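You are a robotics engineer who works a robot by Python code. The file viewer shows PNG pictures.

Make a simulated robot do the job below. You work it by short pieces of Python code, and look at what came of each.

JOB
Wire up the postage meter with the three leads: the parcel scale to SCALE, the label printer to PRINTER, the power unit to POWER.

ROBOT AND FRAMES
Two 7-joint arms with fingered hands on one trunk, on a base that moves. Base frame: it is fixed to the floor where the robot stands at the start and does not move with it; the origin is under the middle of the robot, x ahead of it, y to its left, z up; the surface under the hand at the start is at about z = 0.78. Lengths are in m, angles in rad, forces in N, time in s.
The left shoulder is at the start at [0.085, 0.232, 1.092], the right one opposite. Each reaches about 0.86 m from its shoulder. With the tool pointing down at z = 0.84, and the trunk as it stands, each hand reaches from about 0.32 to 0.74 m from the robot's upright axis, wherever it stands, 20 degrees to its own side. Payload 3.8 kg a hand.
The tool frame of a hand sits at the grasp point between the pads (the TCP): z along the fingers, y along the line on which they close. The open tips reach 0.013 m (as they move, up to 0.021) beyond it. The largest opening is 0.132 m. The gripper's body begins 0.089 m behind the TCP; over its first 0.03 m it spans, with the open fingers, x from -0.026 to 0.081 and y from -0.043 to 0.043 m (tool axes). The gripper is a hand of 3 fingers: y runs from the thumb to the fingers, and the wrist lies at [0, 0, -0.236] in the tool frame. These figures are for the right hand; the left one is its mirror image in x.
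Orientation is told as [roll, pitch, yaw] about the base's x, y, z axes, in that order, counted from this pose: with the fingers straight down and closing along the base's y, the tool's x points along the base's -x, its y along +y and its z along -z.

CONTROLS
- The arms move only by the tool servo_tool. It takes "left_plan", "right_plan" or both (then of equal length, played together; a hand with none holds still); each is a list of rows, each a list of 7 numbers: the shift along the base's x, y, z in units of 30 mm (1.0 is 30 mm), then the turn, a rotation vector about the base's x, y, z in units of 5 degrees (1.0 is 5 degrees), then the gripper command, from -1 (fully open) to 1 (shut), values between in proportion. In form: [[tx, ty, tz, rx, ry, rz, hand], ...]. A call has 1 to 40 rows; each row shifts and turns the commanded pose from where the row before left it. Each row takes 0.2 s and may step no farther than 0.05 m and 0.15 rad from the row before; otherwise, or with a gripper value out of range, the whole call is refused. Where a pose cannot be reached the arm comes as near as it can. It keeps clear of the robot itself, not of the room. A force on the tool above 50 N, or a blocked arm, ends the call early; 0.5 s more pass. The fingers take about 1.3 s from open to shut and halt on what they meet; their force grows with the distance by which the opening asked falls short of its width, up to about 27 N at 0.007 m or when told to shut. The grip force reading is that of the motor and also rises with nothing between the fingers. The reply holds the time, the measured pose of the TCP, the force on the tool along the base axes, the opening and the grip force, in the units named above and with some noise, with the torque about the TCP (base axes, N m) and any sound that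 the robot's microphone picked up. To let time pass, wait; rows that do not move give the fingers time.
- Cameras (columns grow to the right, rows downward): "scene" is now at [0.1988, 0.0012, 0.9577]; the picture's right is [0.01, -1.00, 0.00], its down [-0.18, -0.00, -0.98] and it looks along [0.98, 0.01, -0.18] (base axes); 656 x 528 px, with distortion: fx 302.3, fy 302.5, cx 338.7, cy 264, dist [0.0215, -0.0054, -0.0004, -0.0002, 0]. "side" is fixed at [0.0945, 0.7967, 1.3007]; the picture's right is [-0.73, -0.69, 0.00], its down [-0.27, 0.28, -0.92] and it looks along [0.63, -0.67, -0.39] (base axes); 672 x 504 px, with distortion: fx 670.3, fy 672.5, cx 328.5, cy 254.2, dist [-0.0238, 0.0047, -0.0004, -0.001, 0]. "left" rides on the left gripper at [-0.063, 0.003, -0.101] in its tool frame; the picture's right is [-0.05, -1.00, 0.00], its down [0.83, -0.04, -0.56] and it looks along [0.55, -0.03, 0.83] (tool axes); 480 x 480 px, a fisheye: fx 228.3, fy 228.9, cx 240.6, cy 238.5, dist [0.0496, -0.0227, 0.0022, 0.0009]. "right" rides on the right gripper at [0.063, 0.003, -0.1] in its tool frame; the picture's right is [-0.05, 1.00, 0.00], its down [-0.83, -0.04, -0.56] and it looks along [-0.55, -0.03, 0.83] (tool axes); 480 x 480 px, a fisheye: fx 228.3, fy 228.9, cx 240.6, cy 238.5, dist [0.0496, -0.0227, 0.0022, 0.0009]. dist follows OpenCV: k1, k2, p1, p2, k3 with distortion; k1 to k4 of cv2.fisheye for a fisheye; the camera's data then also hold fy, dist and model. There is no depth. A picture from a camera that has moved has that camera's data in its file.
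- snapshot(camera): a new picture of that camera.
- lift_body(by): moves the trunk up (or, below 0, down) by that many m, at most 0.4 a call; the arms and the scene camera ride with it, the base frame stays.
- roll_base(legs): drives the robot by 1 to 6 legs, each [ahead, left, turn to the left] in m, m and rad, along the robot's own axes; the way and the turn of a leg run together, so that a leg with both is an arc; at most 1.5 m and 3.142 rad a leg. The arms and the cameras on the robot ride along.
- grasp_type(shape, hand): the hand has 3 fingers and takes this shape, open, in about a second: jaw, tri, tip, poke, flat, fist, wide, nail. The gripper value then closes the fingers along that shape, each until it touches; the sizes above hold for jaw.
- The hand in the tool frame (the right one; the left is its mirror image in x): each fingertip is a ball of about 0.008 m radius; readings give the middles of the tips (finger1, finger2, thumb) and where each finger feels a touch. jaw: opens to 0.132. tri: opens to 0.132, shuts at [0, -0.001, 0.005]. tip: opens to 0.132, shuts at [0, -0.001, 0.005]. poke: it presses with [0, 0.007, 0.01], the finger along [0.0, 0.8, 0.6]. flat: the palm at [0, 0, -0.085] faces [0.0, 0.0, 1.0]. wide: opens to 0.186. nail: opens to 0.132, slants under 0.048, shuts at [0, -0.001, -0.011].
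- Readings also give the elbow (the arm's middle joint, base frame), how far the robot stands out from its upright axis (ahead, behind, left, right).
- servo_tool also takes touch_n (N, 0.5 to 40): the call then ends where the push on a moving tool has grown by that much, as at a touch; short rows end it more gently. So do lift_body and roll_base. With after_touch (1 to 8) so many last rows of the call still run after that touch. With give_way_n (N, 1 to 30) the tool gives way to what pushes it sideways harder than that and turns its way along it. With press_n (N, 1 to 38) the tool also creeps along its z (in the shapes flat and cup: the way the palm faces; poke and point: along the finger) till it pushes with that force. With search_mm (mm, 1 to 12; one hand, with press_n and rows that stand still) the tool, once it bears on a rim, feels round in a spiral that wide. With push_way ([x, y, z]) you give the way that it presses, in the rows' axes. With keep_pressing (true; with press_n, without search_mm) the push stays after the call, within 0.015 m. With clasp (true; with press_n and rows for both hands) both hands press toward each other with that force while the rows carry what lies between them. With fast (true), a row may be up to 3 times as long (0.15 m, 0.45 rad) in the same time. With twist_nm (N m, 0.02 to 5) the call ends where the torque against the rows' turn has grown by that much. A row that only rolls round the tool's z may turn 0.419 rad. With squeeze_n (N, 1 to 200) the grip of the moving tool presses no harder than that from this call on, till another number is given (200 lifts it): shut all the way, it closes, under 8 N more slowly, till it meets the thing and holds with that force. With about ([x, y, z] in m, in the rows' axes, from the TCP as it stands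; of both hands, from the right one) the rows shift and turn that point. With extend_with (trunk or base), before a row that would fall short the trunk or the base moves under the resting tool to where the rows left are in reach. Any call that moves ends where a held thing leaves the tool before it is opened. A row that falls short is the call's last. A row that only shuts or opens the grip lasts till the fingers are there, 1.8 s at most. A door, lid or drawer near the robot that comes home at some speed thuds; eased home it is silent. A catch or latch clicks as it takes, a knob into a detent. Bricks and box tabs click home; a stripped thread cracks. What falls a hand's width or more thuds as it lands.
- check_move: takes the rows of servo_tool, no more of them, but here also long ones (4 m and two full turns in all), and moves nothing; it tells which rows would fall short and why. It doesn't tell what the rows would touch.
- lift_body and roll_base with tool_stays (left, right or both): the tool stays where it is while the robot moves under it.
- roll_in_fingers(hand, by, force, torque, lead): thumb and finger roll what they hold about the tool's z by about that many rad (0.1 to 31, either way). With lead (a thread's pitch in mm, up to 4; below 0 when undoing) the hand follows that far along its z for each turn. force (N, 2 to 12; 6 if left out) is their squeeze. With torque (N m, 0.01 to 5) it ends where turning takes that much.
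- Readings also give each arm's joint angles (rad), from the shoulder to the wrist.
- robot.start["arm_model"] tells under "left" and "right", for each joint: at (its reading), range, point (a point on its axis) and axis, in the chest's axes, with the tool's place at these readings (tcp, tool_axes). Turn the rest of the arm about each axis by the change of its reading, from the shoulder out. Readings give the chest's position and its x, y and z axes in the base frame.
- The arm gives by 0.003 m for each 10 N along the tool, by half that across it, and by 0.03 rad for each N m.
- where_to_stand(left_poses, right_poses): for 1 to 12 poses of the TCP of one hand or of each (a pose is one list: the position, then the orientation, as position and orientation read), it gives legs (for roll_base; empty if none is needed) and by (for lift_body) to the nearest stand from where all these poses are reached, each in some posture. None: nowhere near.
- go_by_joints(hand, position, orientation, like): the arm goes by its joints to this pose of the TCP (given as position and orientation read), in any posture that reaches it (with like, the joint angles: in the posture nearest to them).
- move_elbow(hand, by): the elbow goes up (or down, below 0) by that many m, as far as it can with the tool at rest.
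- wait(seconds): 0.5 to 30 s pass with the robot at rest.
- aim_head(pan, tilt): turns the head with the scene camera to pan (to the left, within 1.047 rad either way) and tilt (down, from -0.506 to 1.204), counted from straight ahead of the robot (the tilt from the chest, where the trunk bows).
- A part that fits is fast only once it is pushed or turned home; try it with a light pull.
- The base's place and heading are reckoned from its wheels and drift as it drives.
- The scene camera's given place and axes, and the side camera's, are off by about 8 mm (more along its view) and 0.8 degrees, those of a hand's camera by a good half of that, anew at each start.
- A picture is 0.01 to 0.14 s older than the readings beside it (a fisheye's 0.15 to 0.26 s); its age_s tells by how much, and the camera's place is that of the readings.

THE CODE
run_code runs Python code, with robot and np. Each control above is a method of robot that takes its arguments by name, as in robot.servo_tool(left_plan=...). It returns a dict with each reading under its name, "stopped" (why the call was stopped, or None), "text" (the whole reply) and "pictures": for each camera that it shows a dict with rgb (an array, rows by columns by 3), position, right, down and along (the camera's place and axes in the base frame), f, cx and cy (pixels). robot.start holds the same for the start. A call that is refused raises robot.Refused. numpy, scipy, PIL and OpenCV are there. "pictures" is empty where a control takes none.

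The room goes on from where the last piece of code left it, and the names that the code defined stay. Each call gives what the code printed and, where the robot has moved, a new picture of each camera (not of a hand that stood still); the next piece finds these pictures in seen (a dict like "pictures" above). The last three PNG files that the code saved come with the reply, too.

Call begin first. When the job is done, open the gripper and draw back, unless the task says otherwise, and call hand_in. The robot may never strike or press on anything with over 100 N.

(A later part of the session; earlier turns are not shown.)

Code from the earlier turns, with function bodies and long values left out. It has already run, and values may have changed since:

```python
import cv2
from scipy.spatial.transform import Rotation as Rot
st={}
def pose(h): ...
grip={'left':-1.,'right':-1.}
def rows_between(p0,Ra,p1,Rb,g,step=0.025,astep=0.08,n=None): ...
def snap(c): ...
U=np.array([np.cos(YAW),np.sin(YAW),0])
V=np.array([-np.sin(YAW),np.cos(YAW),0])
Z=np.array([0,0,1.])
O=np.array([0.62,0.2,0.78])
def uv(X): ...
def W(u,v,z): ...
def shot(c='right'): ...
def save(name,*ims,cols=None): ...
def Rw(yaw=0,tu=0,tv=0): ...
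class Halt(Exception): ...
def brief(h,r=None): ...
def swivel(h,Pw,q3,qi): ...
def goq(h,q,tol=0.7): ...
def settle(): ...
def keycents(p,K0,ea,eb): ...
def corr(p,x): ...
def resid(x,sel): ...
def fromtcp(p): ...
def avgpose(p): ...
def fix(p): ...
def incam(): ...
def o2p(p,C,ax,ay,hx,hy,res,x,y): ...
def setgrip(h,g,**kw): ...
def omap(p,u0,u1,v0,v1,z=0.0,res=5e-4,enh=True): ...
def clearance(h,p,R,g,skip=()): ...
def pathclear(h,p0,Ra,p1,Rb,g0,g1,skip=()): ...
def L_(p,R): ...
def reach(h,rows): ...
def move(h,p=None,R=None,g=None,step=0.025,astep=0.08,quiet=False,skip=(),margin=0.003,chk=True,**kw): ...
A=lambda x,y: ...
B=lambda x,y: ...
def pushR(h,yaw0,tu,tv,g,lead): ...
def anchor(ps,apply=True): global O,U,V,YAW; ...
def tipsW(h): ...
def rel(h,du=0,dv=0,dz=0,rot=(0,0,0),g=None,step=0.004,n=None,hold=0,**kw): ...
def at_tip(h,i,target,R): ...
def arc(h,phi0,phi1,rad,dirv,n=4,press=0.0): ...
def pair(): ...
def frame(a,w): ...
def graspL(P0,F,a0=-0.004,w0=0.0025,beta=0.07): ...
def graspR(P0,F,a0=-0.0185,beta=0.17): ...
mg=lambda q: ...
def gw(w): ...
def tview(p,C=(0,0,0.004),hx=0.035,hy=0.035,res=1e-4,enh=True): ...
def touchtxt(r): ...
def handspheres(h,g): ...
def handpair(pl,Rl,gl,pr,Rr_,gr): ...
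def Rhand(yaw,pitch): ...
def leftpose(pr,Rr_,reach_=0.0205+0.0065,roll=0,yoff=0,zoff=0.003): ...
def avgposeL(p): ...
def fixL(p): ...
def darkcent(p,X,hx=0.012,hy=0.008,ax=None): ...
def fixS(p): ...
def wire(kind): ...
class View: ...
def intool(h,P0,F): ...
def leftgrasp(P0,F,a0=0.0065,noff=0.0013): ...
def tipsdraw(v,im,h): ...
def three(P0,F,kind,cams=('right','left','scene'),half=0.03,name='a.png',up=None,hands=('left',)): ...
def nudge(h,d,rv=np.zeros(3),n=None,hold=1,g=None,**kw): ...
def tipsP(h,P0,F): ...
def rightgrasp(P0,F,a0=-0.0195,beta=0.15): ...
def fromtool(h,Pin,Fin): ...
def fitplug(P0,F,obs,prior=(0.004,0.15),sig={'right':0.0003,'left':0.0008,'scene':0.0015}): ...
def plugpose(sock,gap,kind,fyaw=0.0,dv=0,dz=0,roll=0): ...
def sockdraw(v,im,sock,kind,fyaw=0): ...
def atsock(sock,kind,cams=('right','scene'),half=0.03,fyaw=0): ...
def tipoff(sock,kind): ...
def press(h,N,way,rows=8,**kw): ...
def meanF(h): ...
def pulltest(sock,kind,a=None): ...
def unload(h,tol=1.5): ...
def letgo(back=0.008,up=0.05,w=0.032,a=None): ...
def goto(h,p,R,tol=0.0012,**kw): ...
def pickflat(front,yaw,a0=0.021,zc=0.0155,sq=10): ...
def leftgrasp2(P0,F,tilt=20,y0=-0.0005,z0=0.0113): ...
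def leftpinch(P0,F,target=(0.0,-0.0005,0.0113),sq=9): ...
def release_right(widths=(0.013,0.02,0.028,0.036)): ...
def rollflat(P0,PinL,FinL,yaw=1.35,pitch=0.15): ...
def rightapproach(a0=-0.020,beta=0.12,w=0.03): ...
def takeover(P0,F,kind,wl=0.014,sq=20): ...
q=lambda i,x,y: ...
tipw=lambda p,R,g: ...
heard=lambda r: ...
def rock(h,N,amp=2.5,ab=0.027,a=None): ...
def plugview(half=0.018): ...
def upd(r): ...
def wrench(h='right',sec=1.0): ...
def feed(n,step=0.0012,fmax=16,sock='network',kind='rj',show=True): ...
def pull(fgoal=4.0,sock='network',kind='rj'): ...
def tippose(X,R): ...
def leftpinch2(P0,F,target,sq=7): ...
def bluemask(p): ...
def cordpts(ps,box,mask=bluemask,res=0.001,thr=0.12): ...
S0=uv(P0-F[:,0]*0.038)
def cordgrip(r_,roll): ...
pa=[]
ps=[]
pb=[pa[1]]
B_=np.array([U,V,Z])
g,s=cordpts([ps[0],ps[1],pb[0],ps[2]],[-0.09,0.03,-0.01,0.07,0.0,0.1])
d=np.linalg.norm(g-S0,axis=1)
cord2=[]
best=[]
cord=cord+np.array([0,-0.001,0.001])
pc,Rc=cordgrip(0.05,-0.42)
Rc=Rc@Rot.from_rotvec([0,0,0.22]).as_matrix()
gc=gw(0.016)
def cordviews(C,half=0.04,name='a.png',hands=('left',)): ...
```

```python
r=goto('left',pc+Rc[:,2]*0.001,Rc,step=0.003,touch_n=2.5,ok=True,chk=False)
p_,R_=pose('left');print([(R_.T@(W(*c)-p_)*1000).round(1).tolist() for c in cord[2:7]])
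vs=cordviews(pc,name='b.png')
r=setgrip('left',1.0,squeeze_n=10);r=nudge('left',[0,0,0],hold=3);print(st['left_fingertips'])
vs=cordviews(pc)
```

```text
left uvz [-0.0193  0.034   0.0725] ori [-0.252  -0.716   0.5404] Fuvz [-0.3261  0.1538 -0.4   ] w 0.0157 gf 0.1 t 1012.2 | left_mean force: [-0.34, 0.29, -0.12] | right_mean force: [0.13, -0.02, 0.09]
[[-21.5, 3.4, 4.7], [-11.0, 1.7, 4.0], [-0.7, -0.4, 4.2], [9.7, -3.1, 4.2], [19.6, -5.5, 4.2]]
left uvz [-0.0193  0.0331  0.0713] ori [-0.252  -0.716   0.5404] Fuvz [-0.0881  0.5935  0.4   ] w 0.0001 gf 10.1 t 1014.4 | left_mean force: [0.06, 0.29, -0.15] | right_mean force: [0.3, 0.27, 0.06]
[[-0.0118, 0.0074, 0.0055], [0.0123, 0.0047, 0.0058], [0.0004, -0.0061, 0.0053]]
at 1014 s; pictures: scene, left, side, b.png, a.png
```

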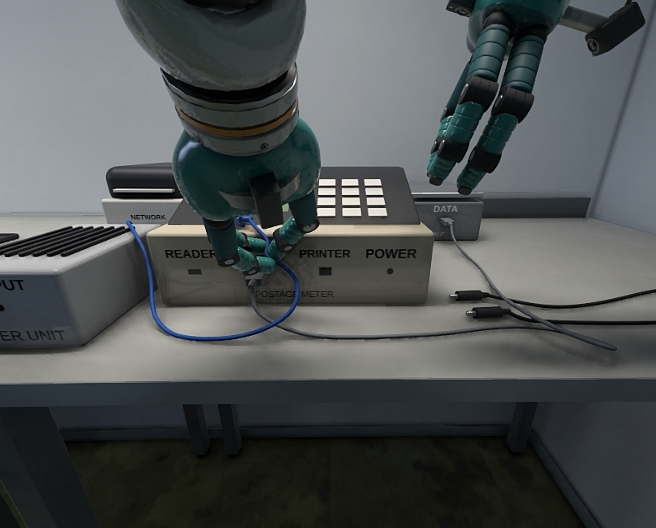

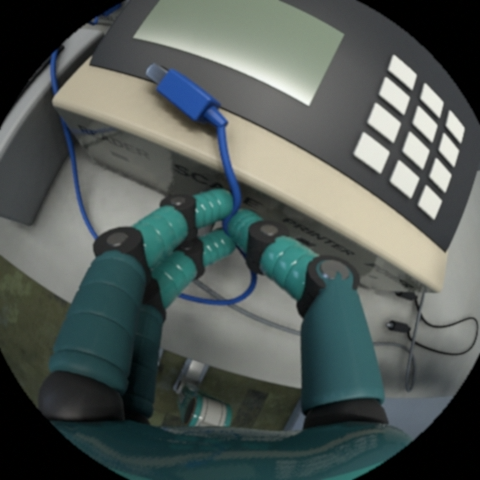

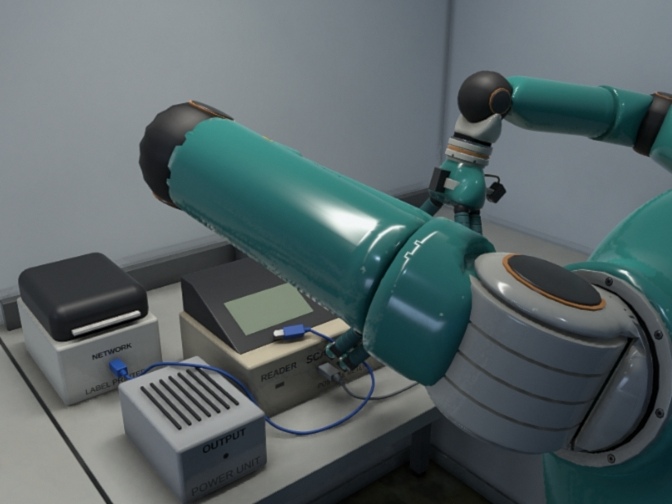

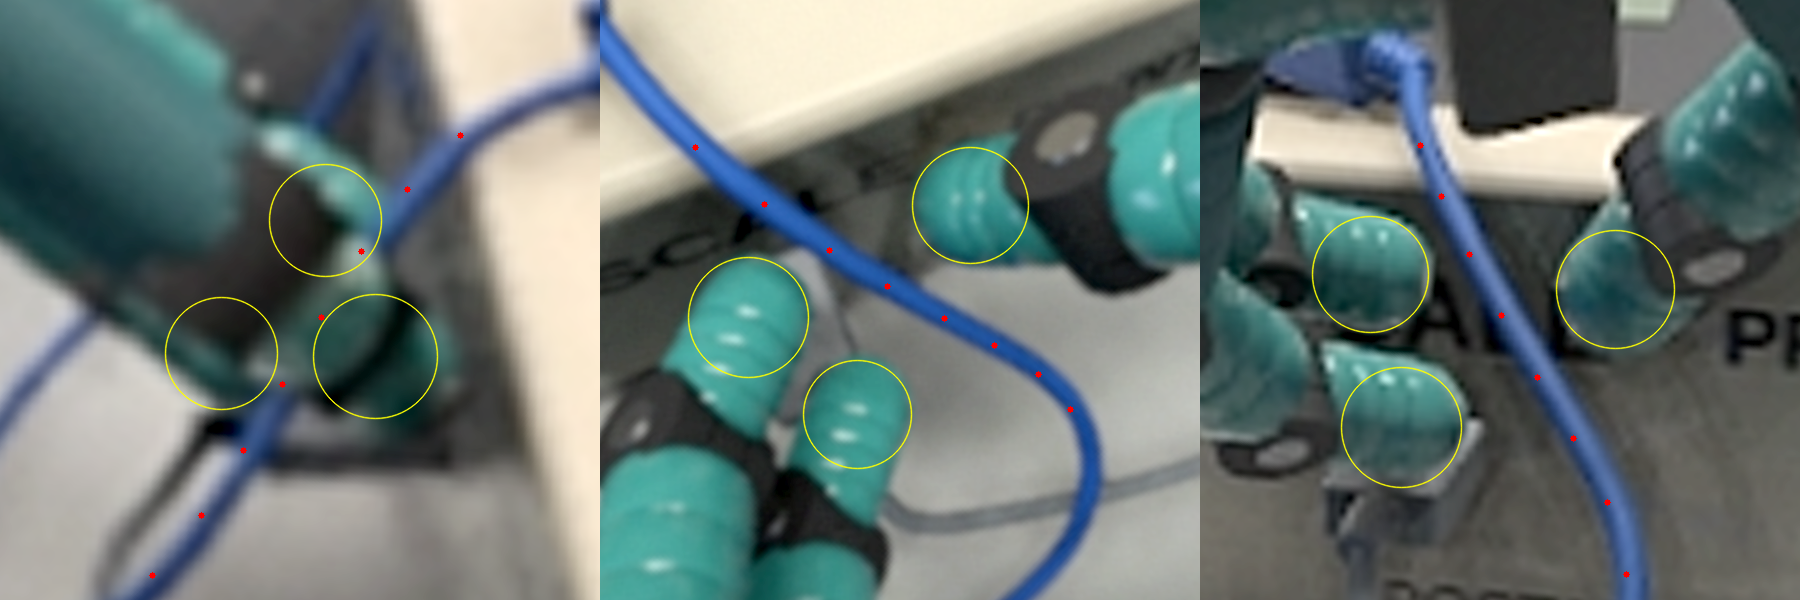

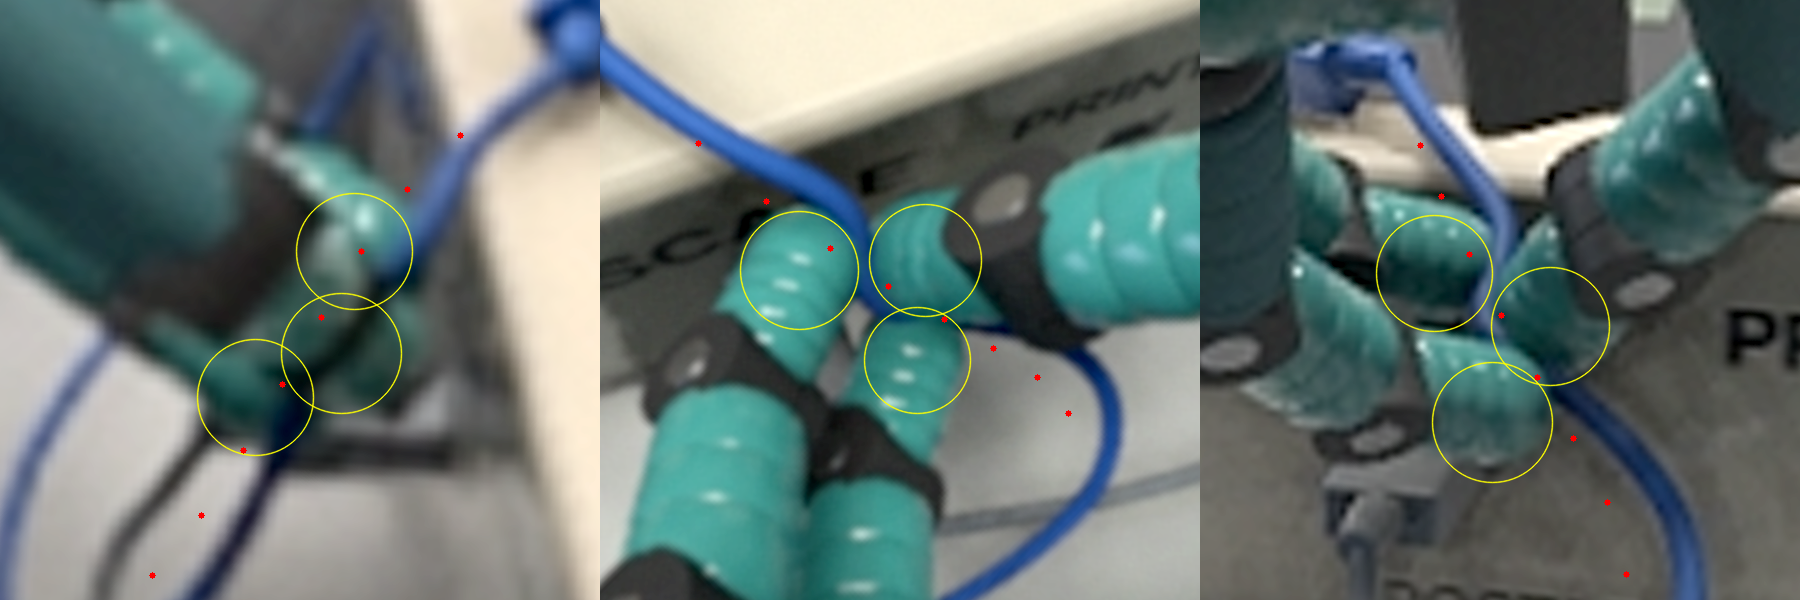

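```python
r=nudge('left',Z*0.015,n=5,hold=3,ok=True)
vs=cordviews(pose('left')[0]+U*0.015+V*0.015+Z*0.01,half=0.055)
pp=[v.p for v in vs];c=uv(pose('left')[0])
g,s=cordpts(pp,[c[0]-0.04,c[0]+0.04,c[1]-0.04,c[1]+0.04,c[2]-0.04,c[2]+0.04],thr=0.08)
p_,R_=pose('left');T=((O+g@B_)-p_)@R_
for x in np.arange(-0.04,0.04,0.008):
    k=abs(T[:,0]-x)<0.002
    if k.sum(): print(round(x,3),(T[k].mean(0)*1000).round(1),k.sum())
```

```text
left uvz [-0.0183  0.0327  0.0871] ori [-0.252  -0.716   0.5404] Fuvz [-0.568   0.4211 -0.3   ] w 0.0001 gf 10.0 t 1016.1 | left_mean force: [0.01, -0.06, 0.29] | right_mean force: [-0.15, -0.04, -0.34]
-0.04 [-40.    4.   18.8] 41
-0.032 [-32.    1.6  12.6] 29
-0.024 [-23.5   0.7   3.2] 63
-0.016 [-15.6   0.4   7. ] 267
0.0 [ -0.   31.4 -32.2] 251
0.008 [  8.3   6.2 -25. ] 213
0.016 [ 14.9   3.6 -17.1] 138
0.032 [ 32.  -12.   -1.2] 34
at 1016 s; pictures: scene, left, side, a.png
```

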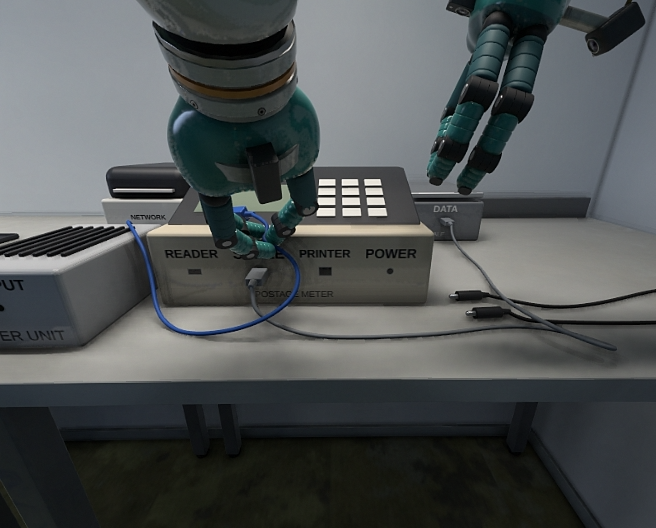

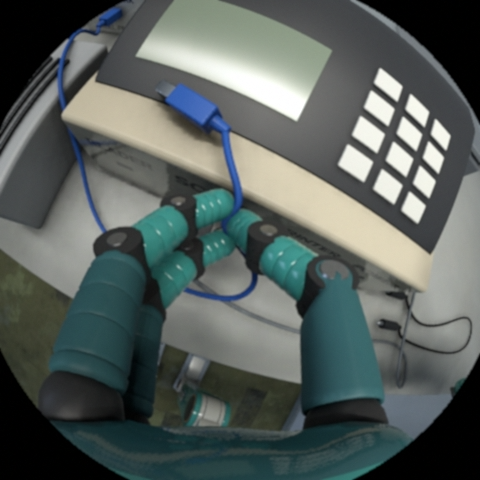

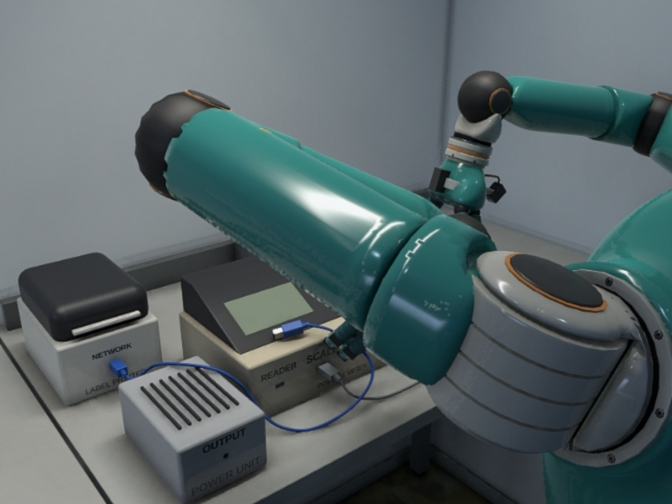

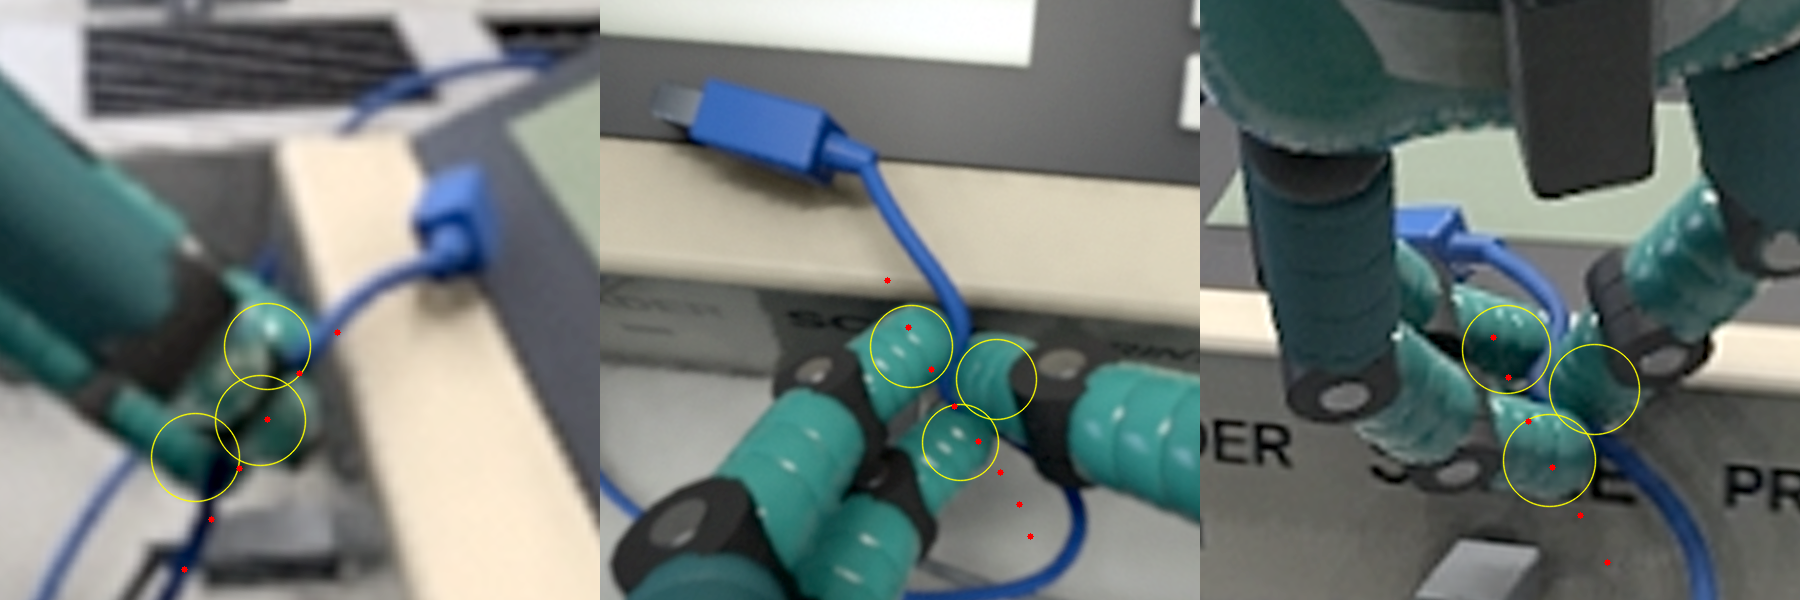

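```python
r=nudge('left',Z*0.032+U*0.008,n=10,hold=4,ok=True)
r=move('right',W(0.0,-0.10,0.18),Rhand(1.3,0.4),quiet=True);settle()
vs=cordviews(pose('left')[0]+U*0.03+V*0.04-Z*0.01,half=0.045)
```

```text
left uvz [-0.0117  0.0347  0.1189] ori [-0.252  -0.716   0.5404] Fuvz [ 0.0147 -0.0989  0.2   ] w 0.0001 gf 9.7 t 1019.1 | left_mean force: [-0.32, 0.31, -0.39] | right_mean force: [-0.32, 0.04, 0.24]
at 1021 s; pictures: scene, right, left, side, a.png
```

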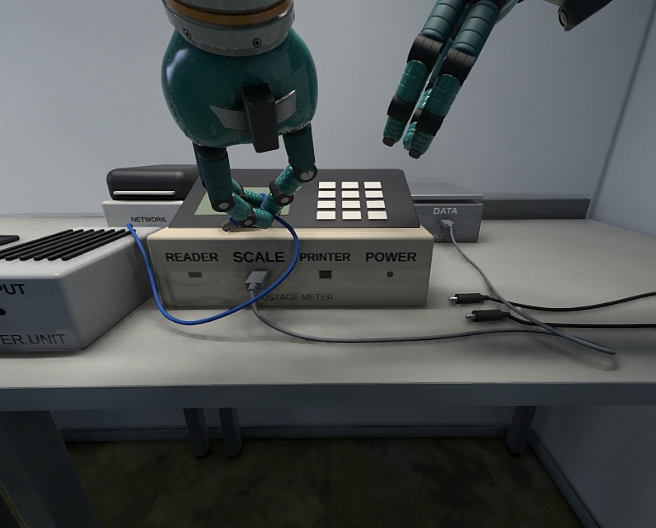

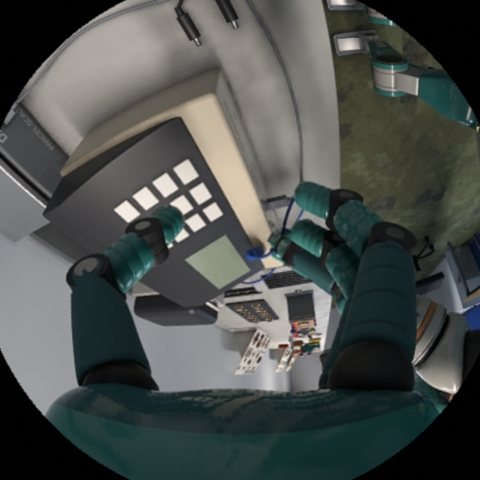

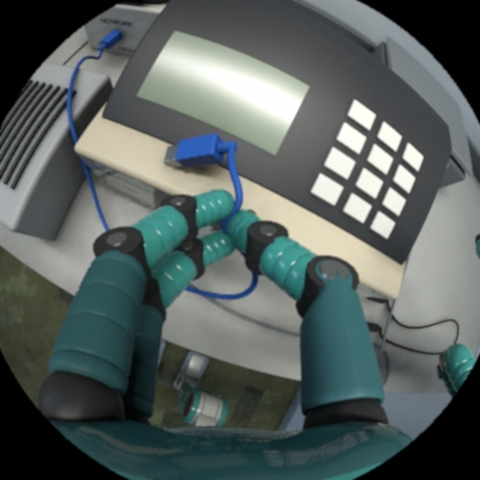

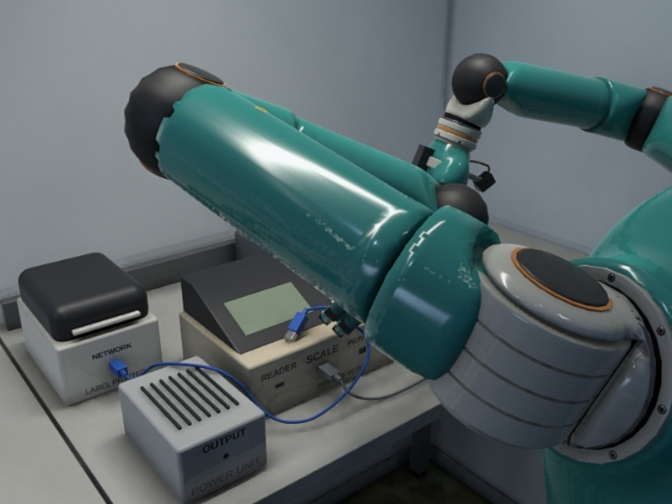

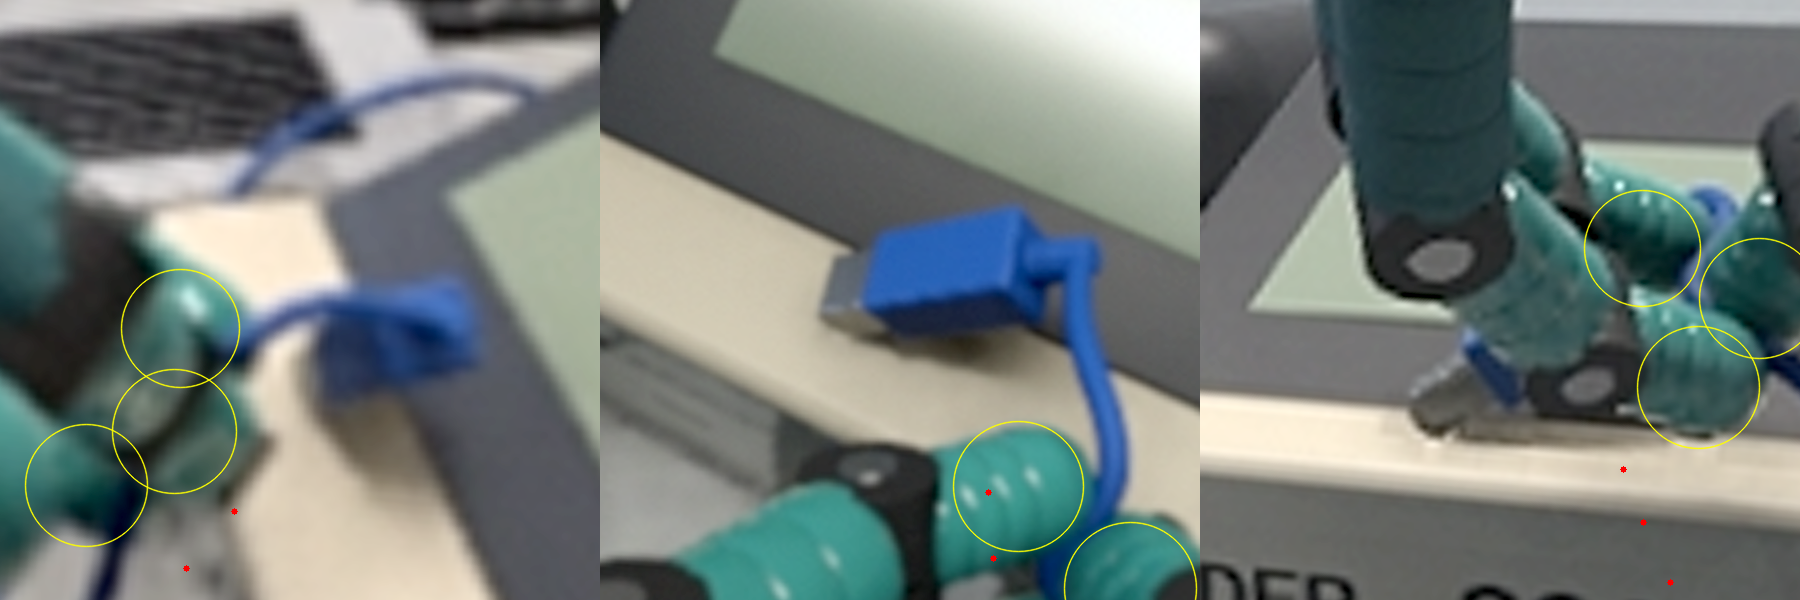

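```python
r=nudge('left',Z*0.04+U*0.005,n=12,hold=2,ok=True)
r=upd(robot.wait(seconds=1.5))
r=move('right',W(0.02,-0.09,0.19),Rhand(1.45,0.6),quiet=True);settle()
vs=cordviews(pose('left')[0]+U*0.025+V*0.025-Z*0.03,half=0.045)
```

```text
left uvz [-0.006   0.0324  0.1582] ori [-0.252  -0.716   0.5404] Fuvz [-0.0441  0.2967 -0.8   ] w 0.0001 gf 9.3 t 1023.5 | left_mean force: [-0.41, -0.51, 0.1] | right_mean force: [0.23, -0.13, -0.03]
at 1027 s; pictures: scene, right, left, side, a.png
```

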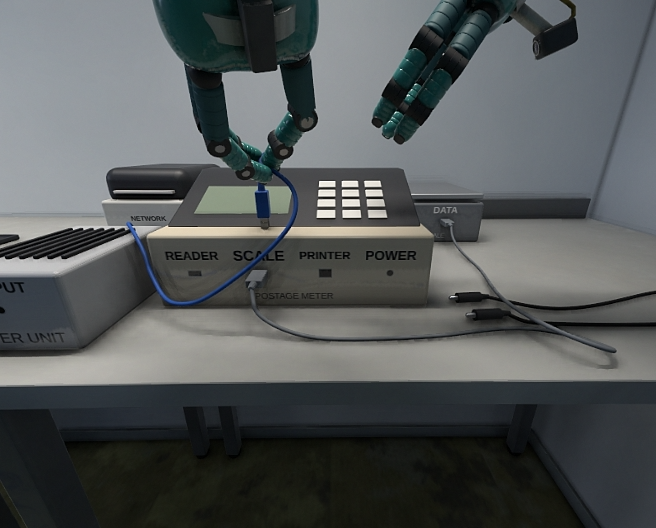

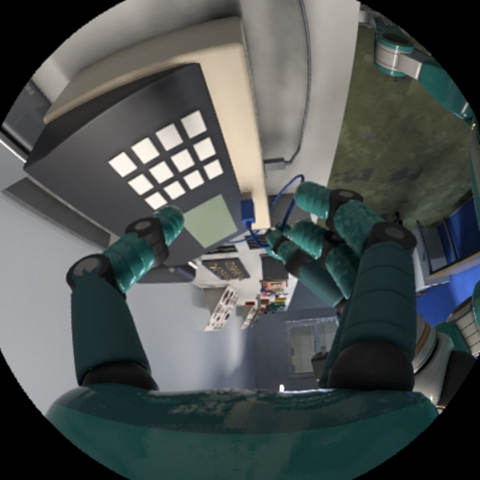

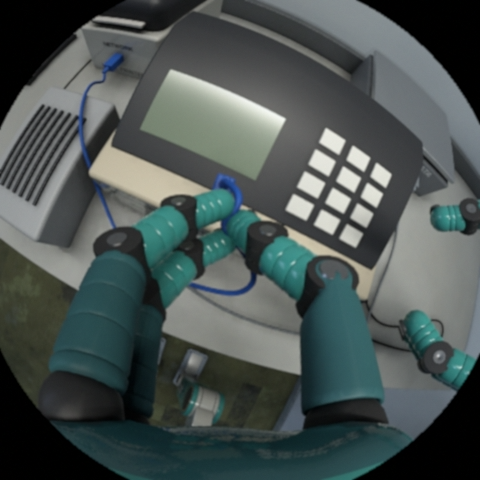

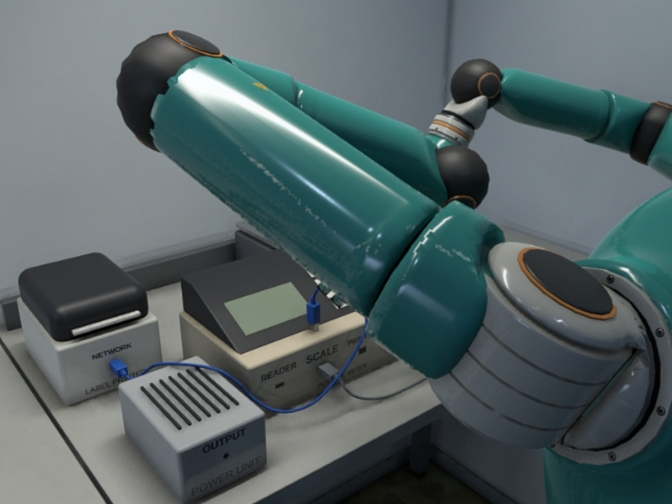

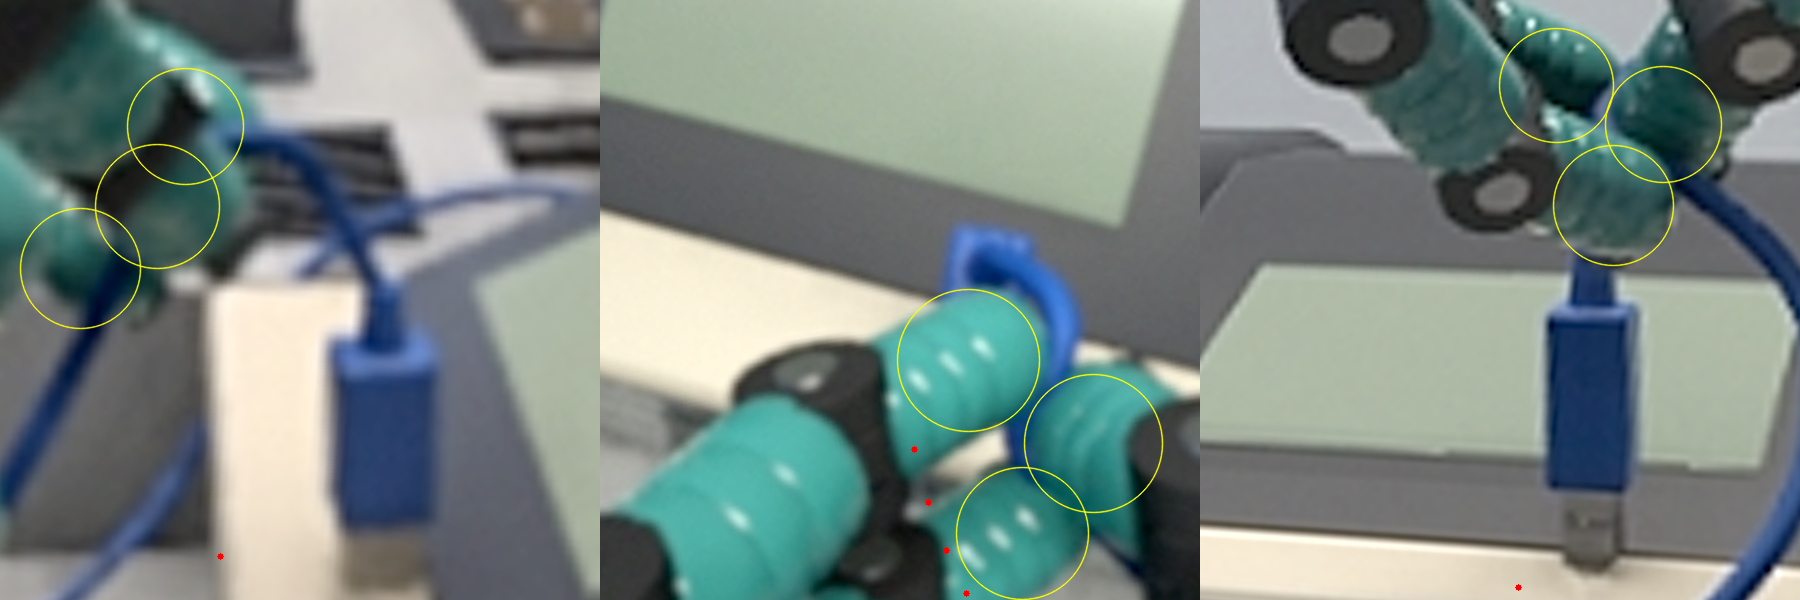

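```python
pl,Rl=pose('left')
r=move('left',W(-0.01,0.03,0.215),Rot.from_rotvec(V*0.25).as_matrix()@Rl,step=0.006,astep=0.03,quiet=True)
r=upd(robot.wait(seconds=2.0))
Rg=np.array([Z,U,V]).T
def legs(*poses,h='right',g=None):
    rows=[];a=pose(h)
    for b in poses: rows+=rows_between(*a,*b,grip[h] if g is None else g,0.03,0.1);a=b
    return rows
w1=(W(0.02,-0.15,0.21),Rw(0.2,0.5,0));w2=(W(0.03,-0.10,0.19),Rg);w3=(W(0.03,0.045,0.175),Rg)
print(len(legs(w1,w2,w3)),reach('right',legs(w1,w2,w3))[:500])
vs=cordviews(pose('left')[0]+U*0.03+V*0.01-Z*0.04,half=0.04)
```

```text
38 every row is in reach
right fingertips at the last pose, as now bent (base frame): [[0.698, 0.241, 0.967], [0.698, 0.241, 0.943], [0.621, 0.251, 0.955]]
at 1031 s; pictures: scene, left, side, a.png
```

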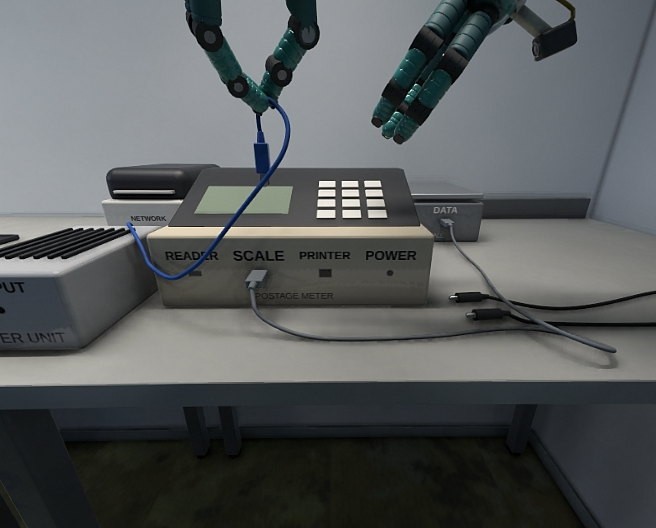

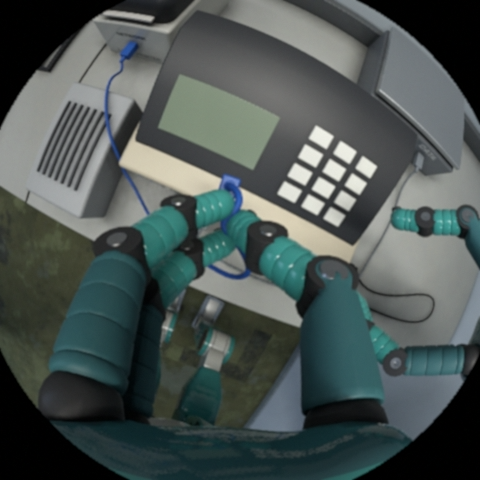

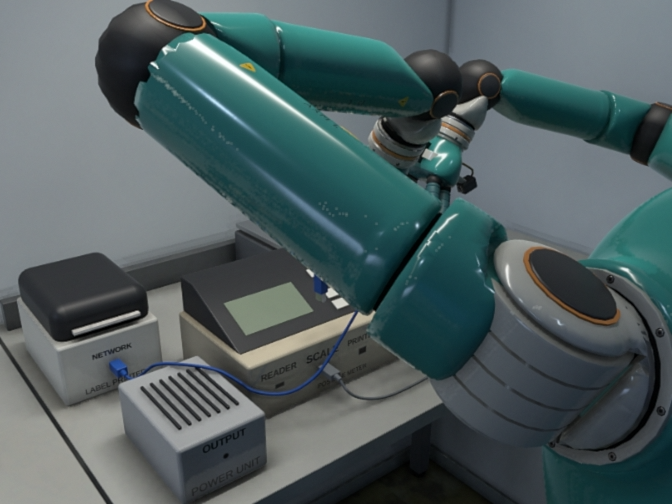

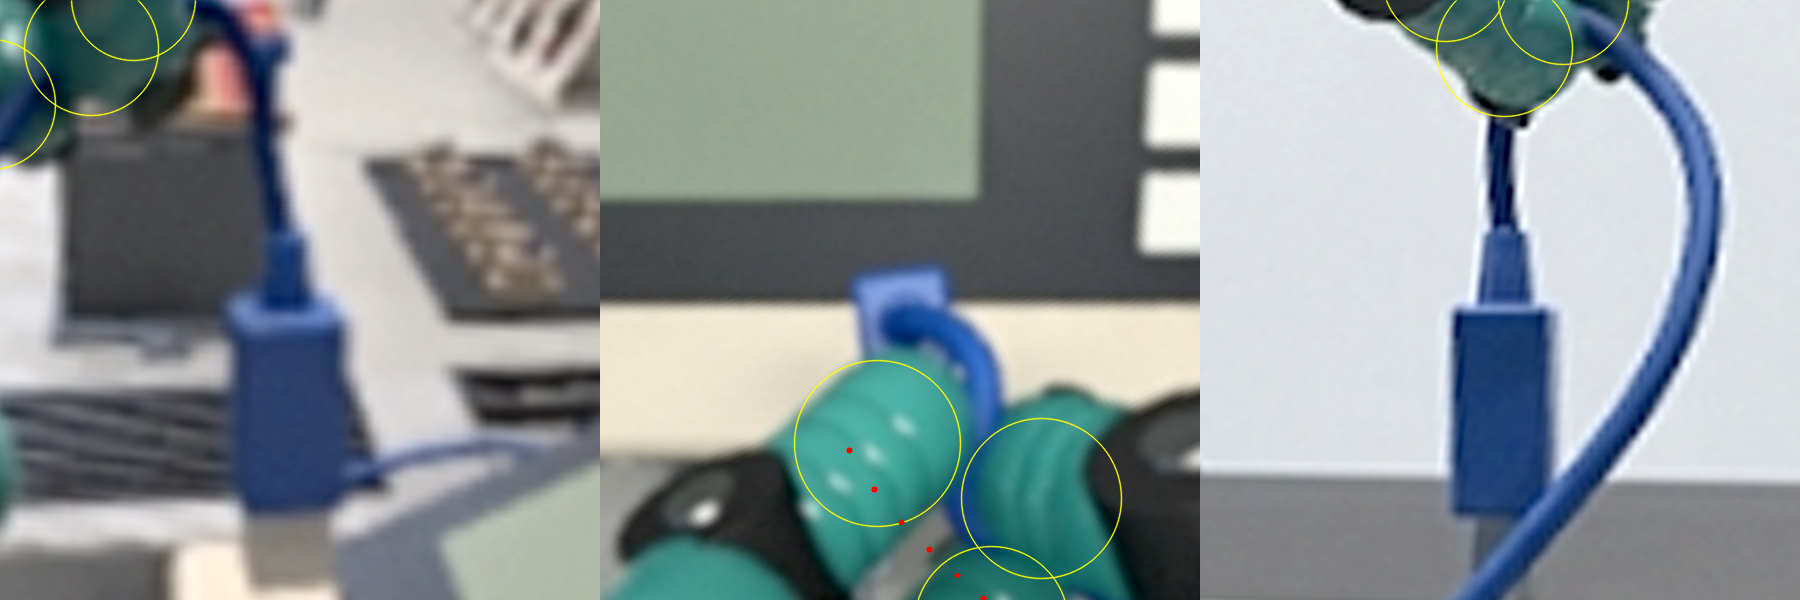

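```python
vR,vL,vS=vs
F0=frame(-Z,U);P0=pose('left')[0]+U*0.028+V*0.01-Z*0.068
obs=[(vR,(-26,-7.5,6),(230,333)),(vR,(-26,7.5,6),(346,333)),(vR,(0,-7.5,6),(238,512)),(vR,(0,7.5,6),(345,510)),(vR,(11,-5.85,4),(248,586)),(vR,(11,5.85,4),(333,586)),
(vL,(-26,7.5,-6),(252,277)),(vL,(-26,7.5,6),(346,265)),(vS,(-26,-7.5,-6),(252,310)),(vS,(-26,-7.5,6),(352,310)),(vS,(0,-7.5,-6),(252,514))]
P0,F=fitplug(P0,F0,obs,prior=(0.02,0.3));print(uv(P0),(B_@F).round(3))
pg,Rg=rightgrasp(P0,F,a0=-0.0195,beta=0.10)
print(uv(pg),handpair(*pose('left'),1.0,pg,Rg,gw(0.032)),clearance('right',pg,Rg,gw(0.032)))
r=move('right',*w1,g=gw(0.034),quiet=True)
r=move('right',pg-Rg[:,2]*0.12+Z*0.015,Rg,quiet=True)
r=goto('right',pg-Rg[:,2]*0.035,Rg,step=0.012)
vs=[View(p,P0-F[:,0]*0.012,half=0.035,up=Z) for p in (fix(shot()),fixL(shot('left')),fixS(snap('scene')))]
save('a.png',*[v.im for v in vs],*[tipsdraw(v,v.drawn(P0,F,'rj'),'right') for v in vs],cols=3)
```

```text
fit shift [ 0.  -0.4  0.9] turn a,w,n [-6.2  0.3  0.7] view offs [ 0.1  0.  -0.2  0.5  0.6 -0.4] res mm [ 0.3  0.2 -0.1 -0.9 -0.2  1.   0.2  0.  -0.1  0.2 -0.2 -0.9  0.5 -0.3 -0.3  0.2  0.2  0.1 -0.8  0.2  0.1 -0.3]
[0.0185 0.0402 0.1456] [[ 0.011  0.994  0.108]
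 [ 0.006  0.108 -0.994]
 [-1.     0.012 -0.005]]
[0.0187 0.0361 0.1655] 0.021484838042684435 (np.float64(0.023161280649610837), 'meter', array([-0.038,  0.008, -0.112]))
right uvz [ 0.0222 -0.0001  0.1683] ori [ 0.128   1.474  -1.3346] Fuvz [-0.4985  0.6336  0.3   ] w 0.0338 gf 0.0 t 1043.6 | left_mean force: [0.31, -0.3, -0.29] | right_mean force: [-0.09, -0.11, 0.13]
at 1044 s; pictures: scene, right, side, a.png
```

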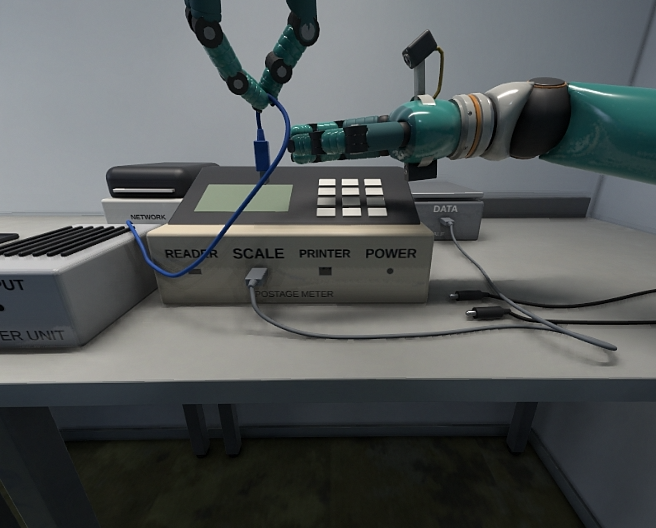

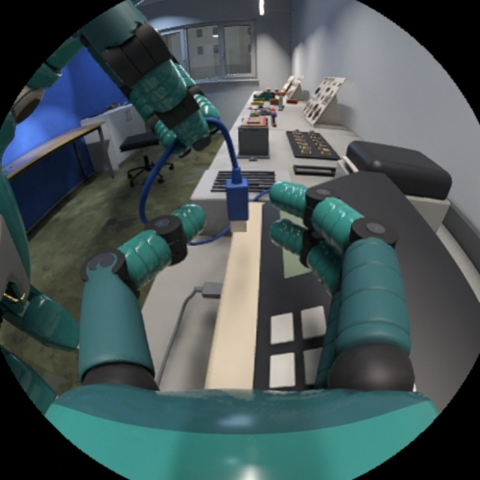

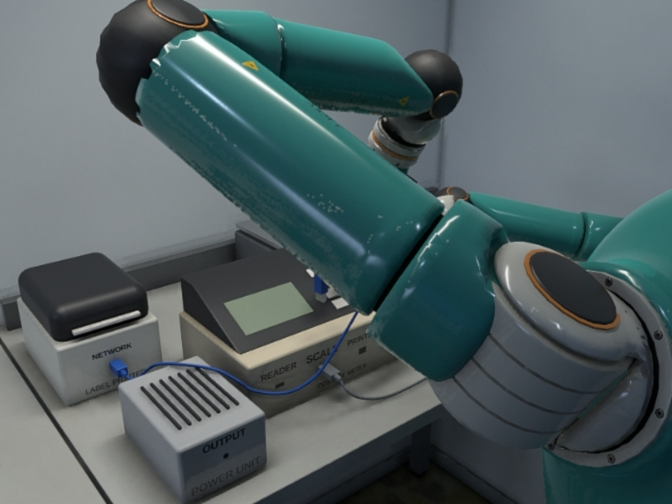

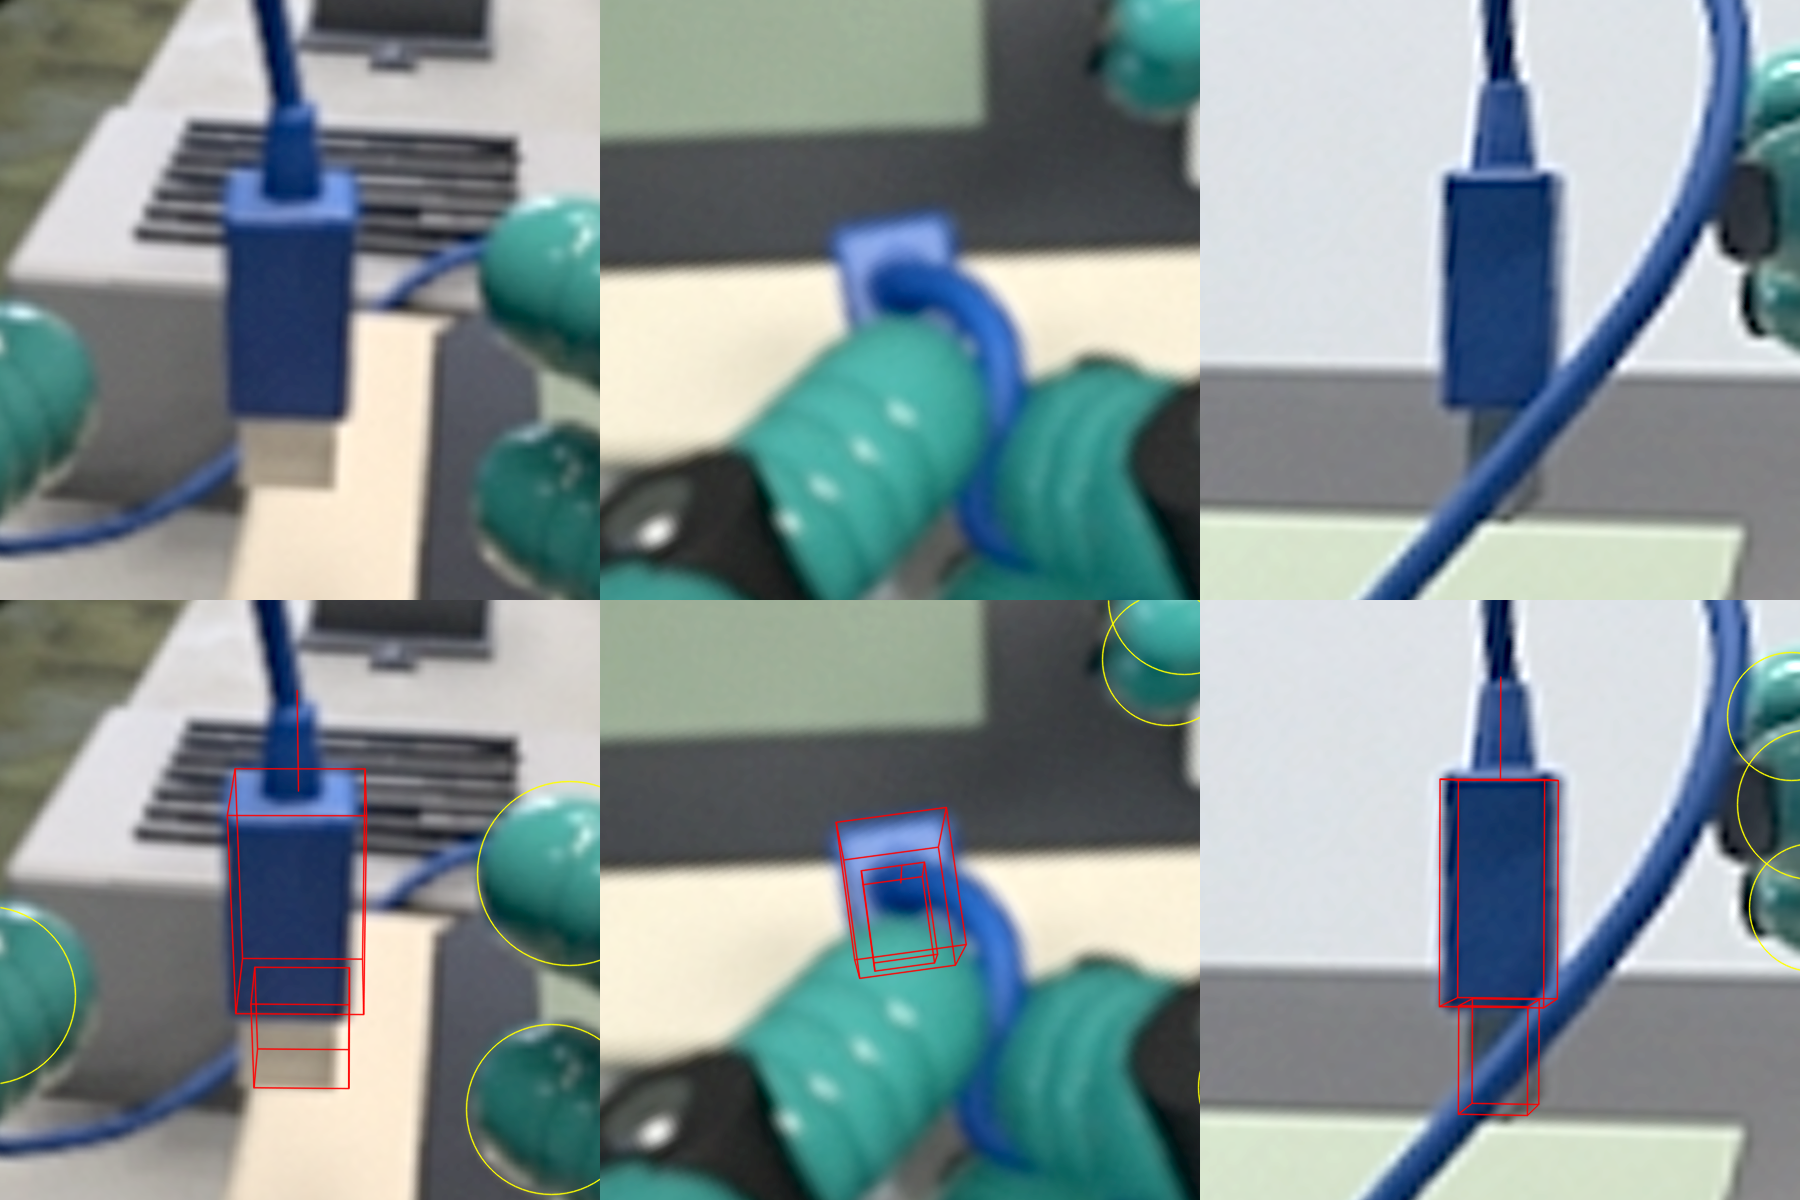

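```python
P0=P0-U*0.0008
pg,Rg=rightgrasp(P0,F,a0=-0.019,beta=0.10)
r=goto('right',pg-Rg[:,2]*0.001,Rg,step=0.004,chk=False,tol=0.001)
print(tipsP('right',P0,F))
def hang(name='a.png',half=0.035):
    vs=[View(p,P0-F[:,0]*0.012,half=half,up=Z) for p in (fix(shot()),fixL(shot('left')),fixS(snap('scene')))]
    save(name,*[v.im for v in vs],*[tipsdraw(v,v.drawn(P0,F,'rj'),'right') for v in vs],cols=3);return vs
vs=hang()
```

```text
right uvz [0.0189 0.0355 0.1649] ori [ 0.128   1.474  -1.3346] Fuvz [ 0.0734 -0.4946  1.    ] w 0.0338 gf 0.0 t 1046.4
[[-30.5, 26.0, -2.4], [-6.9, 26.0, 0.5], [-19.6, -25.7, 0.9]]
at 1046 s; pictures: scene, right, side, a.png
```

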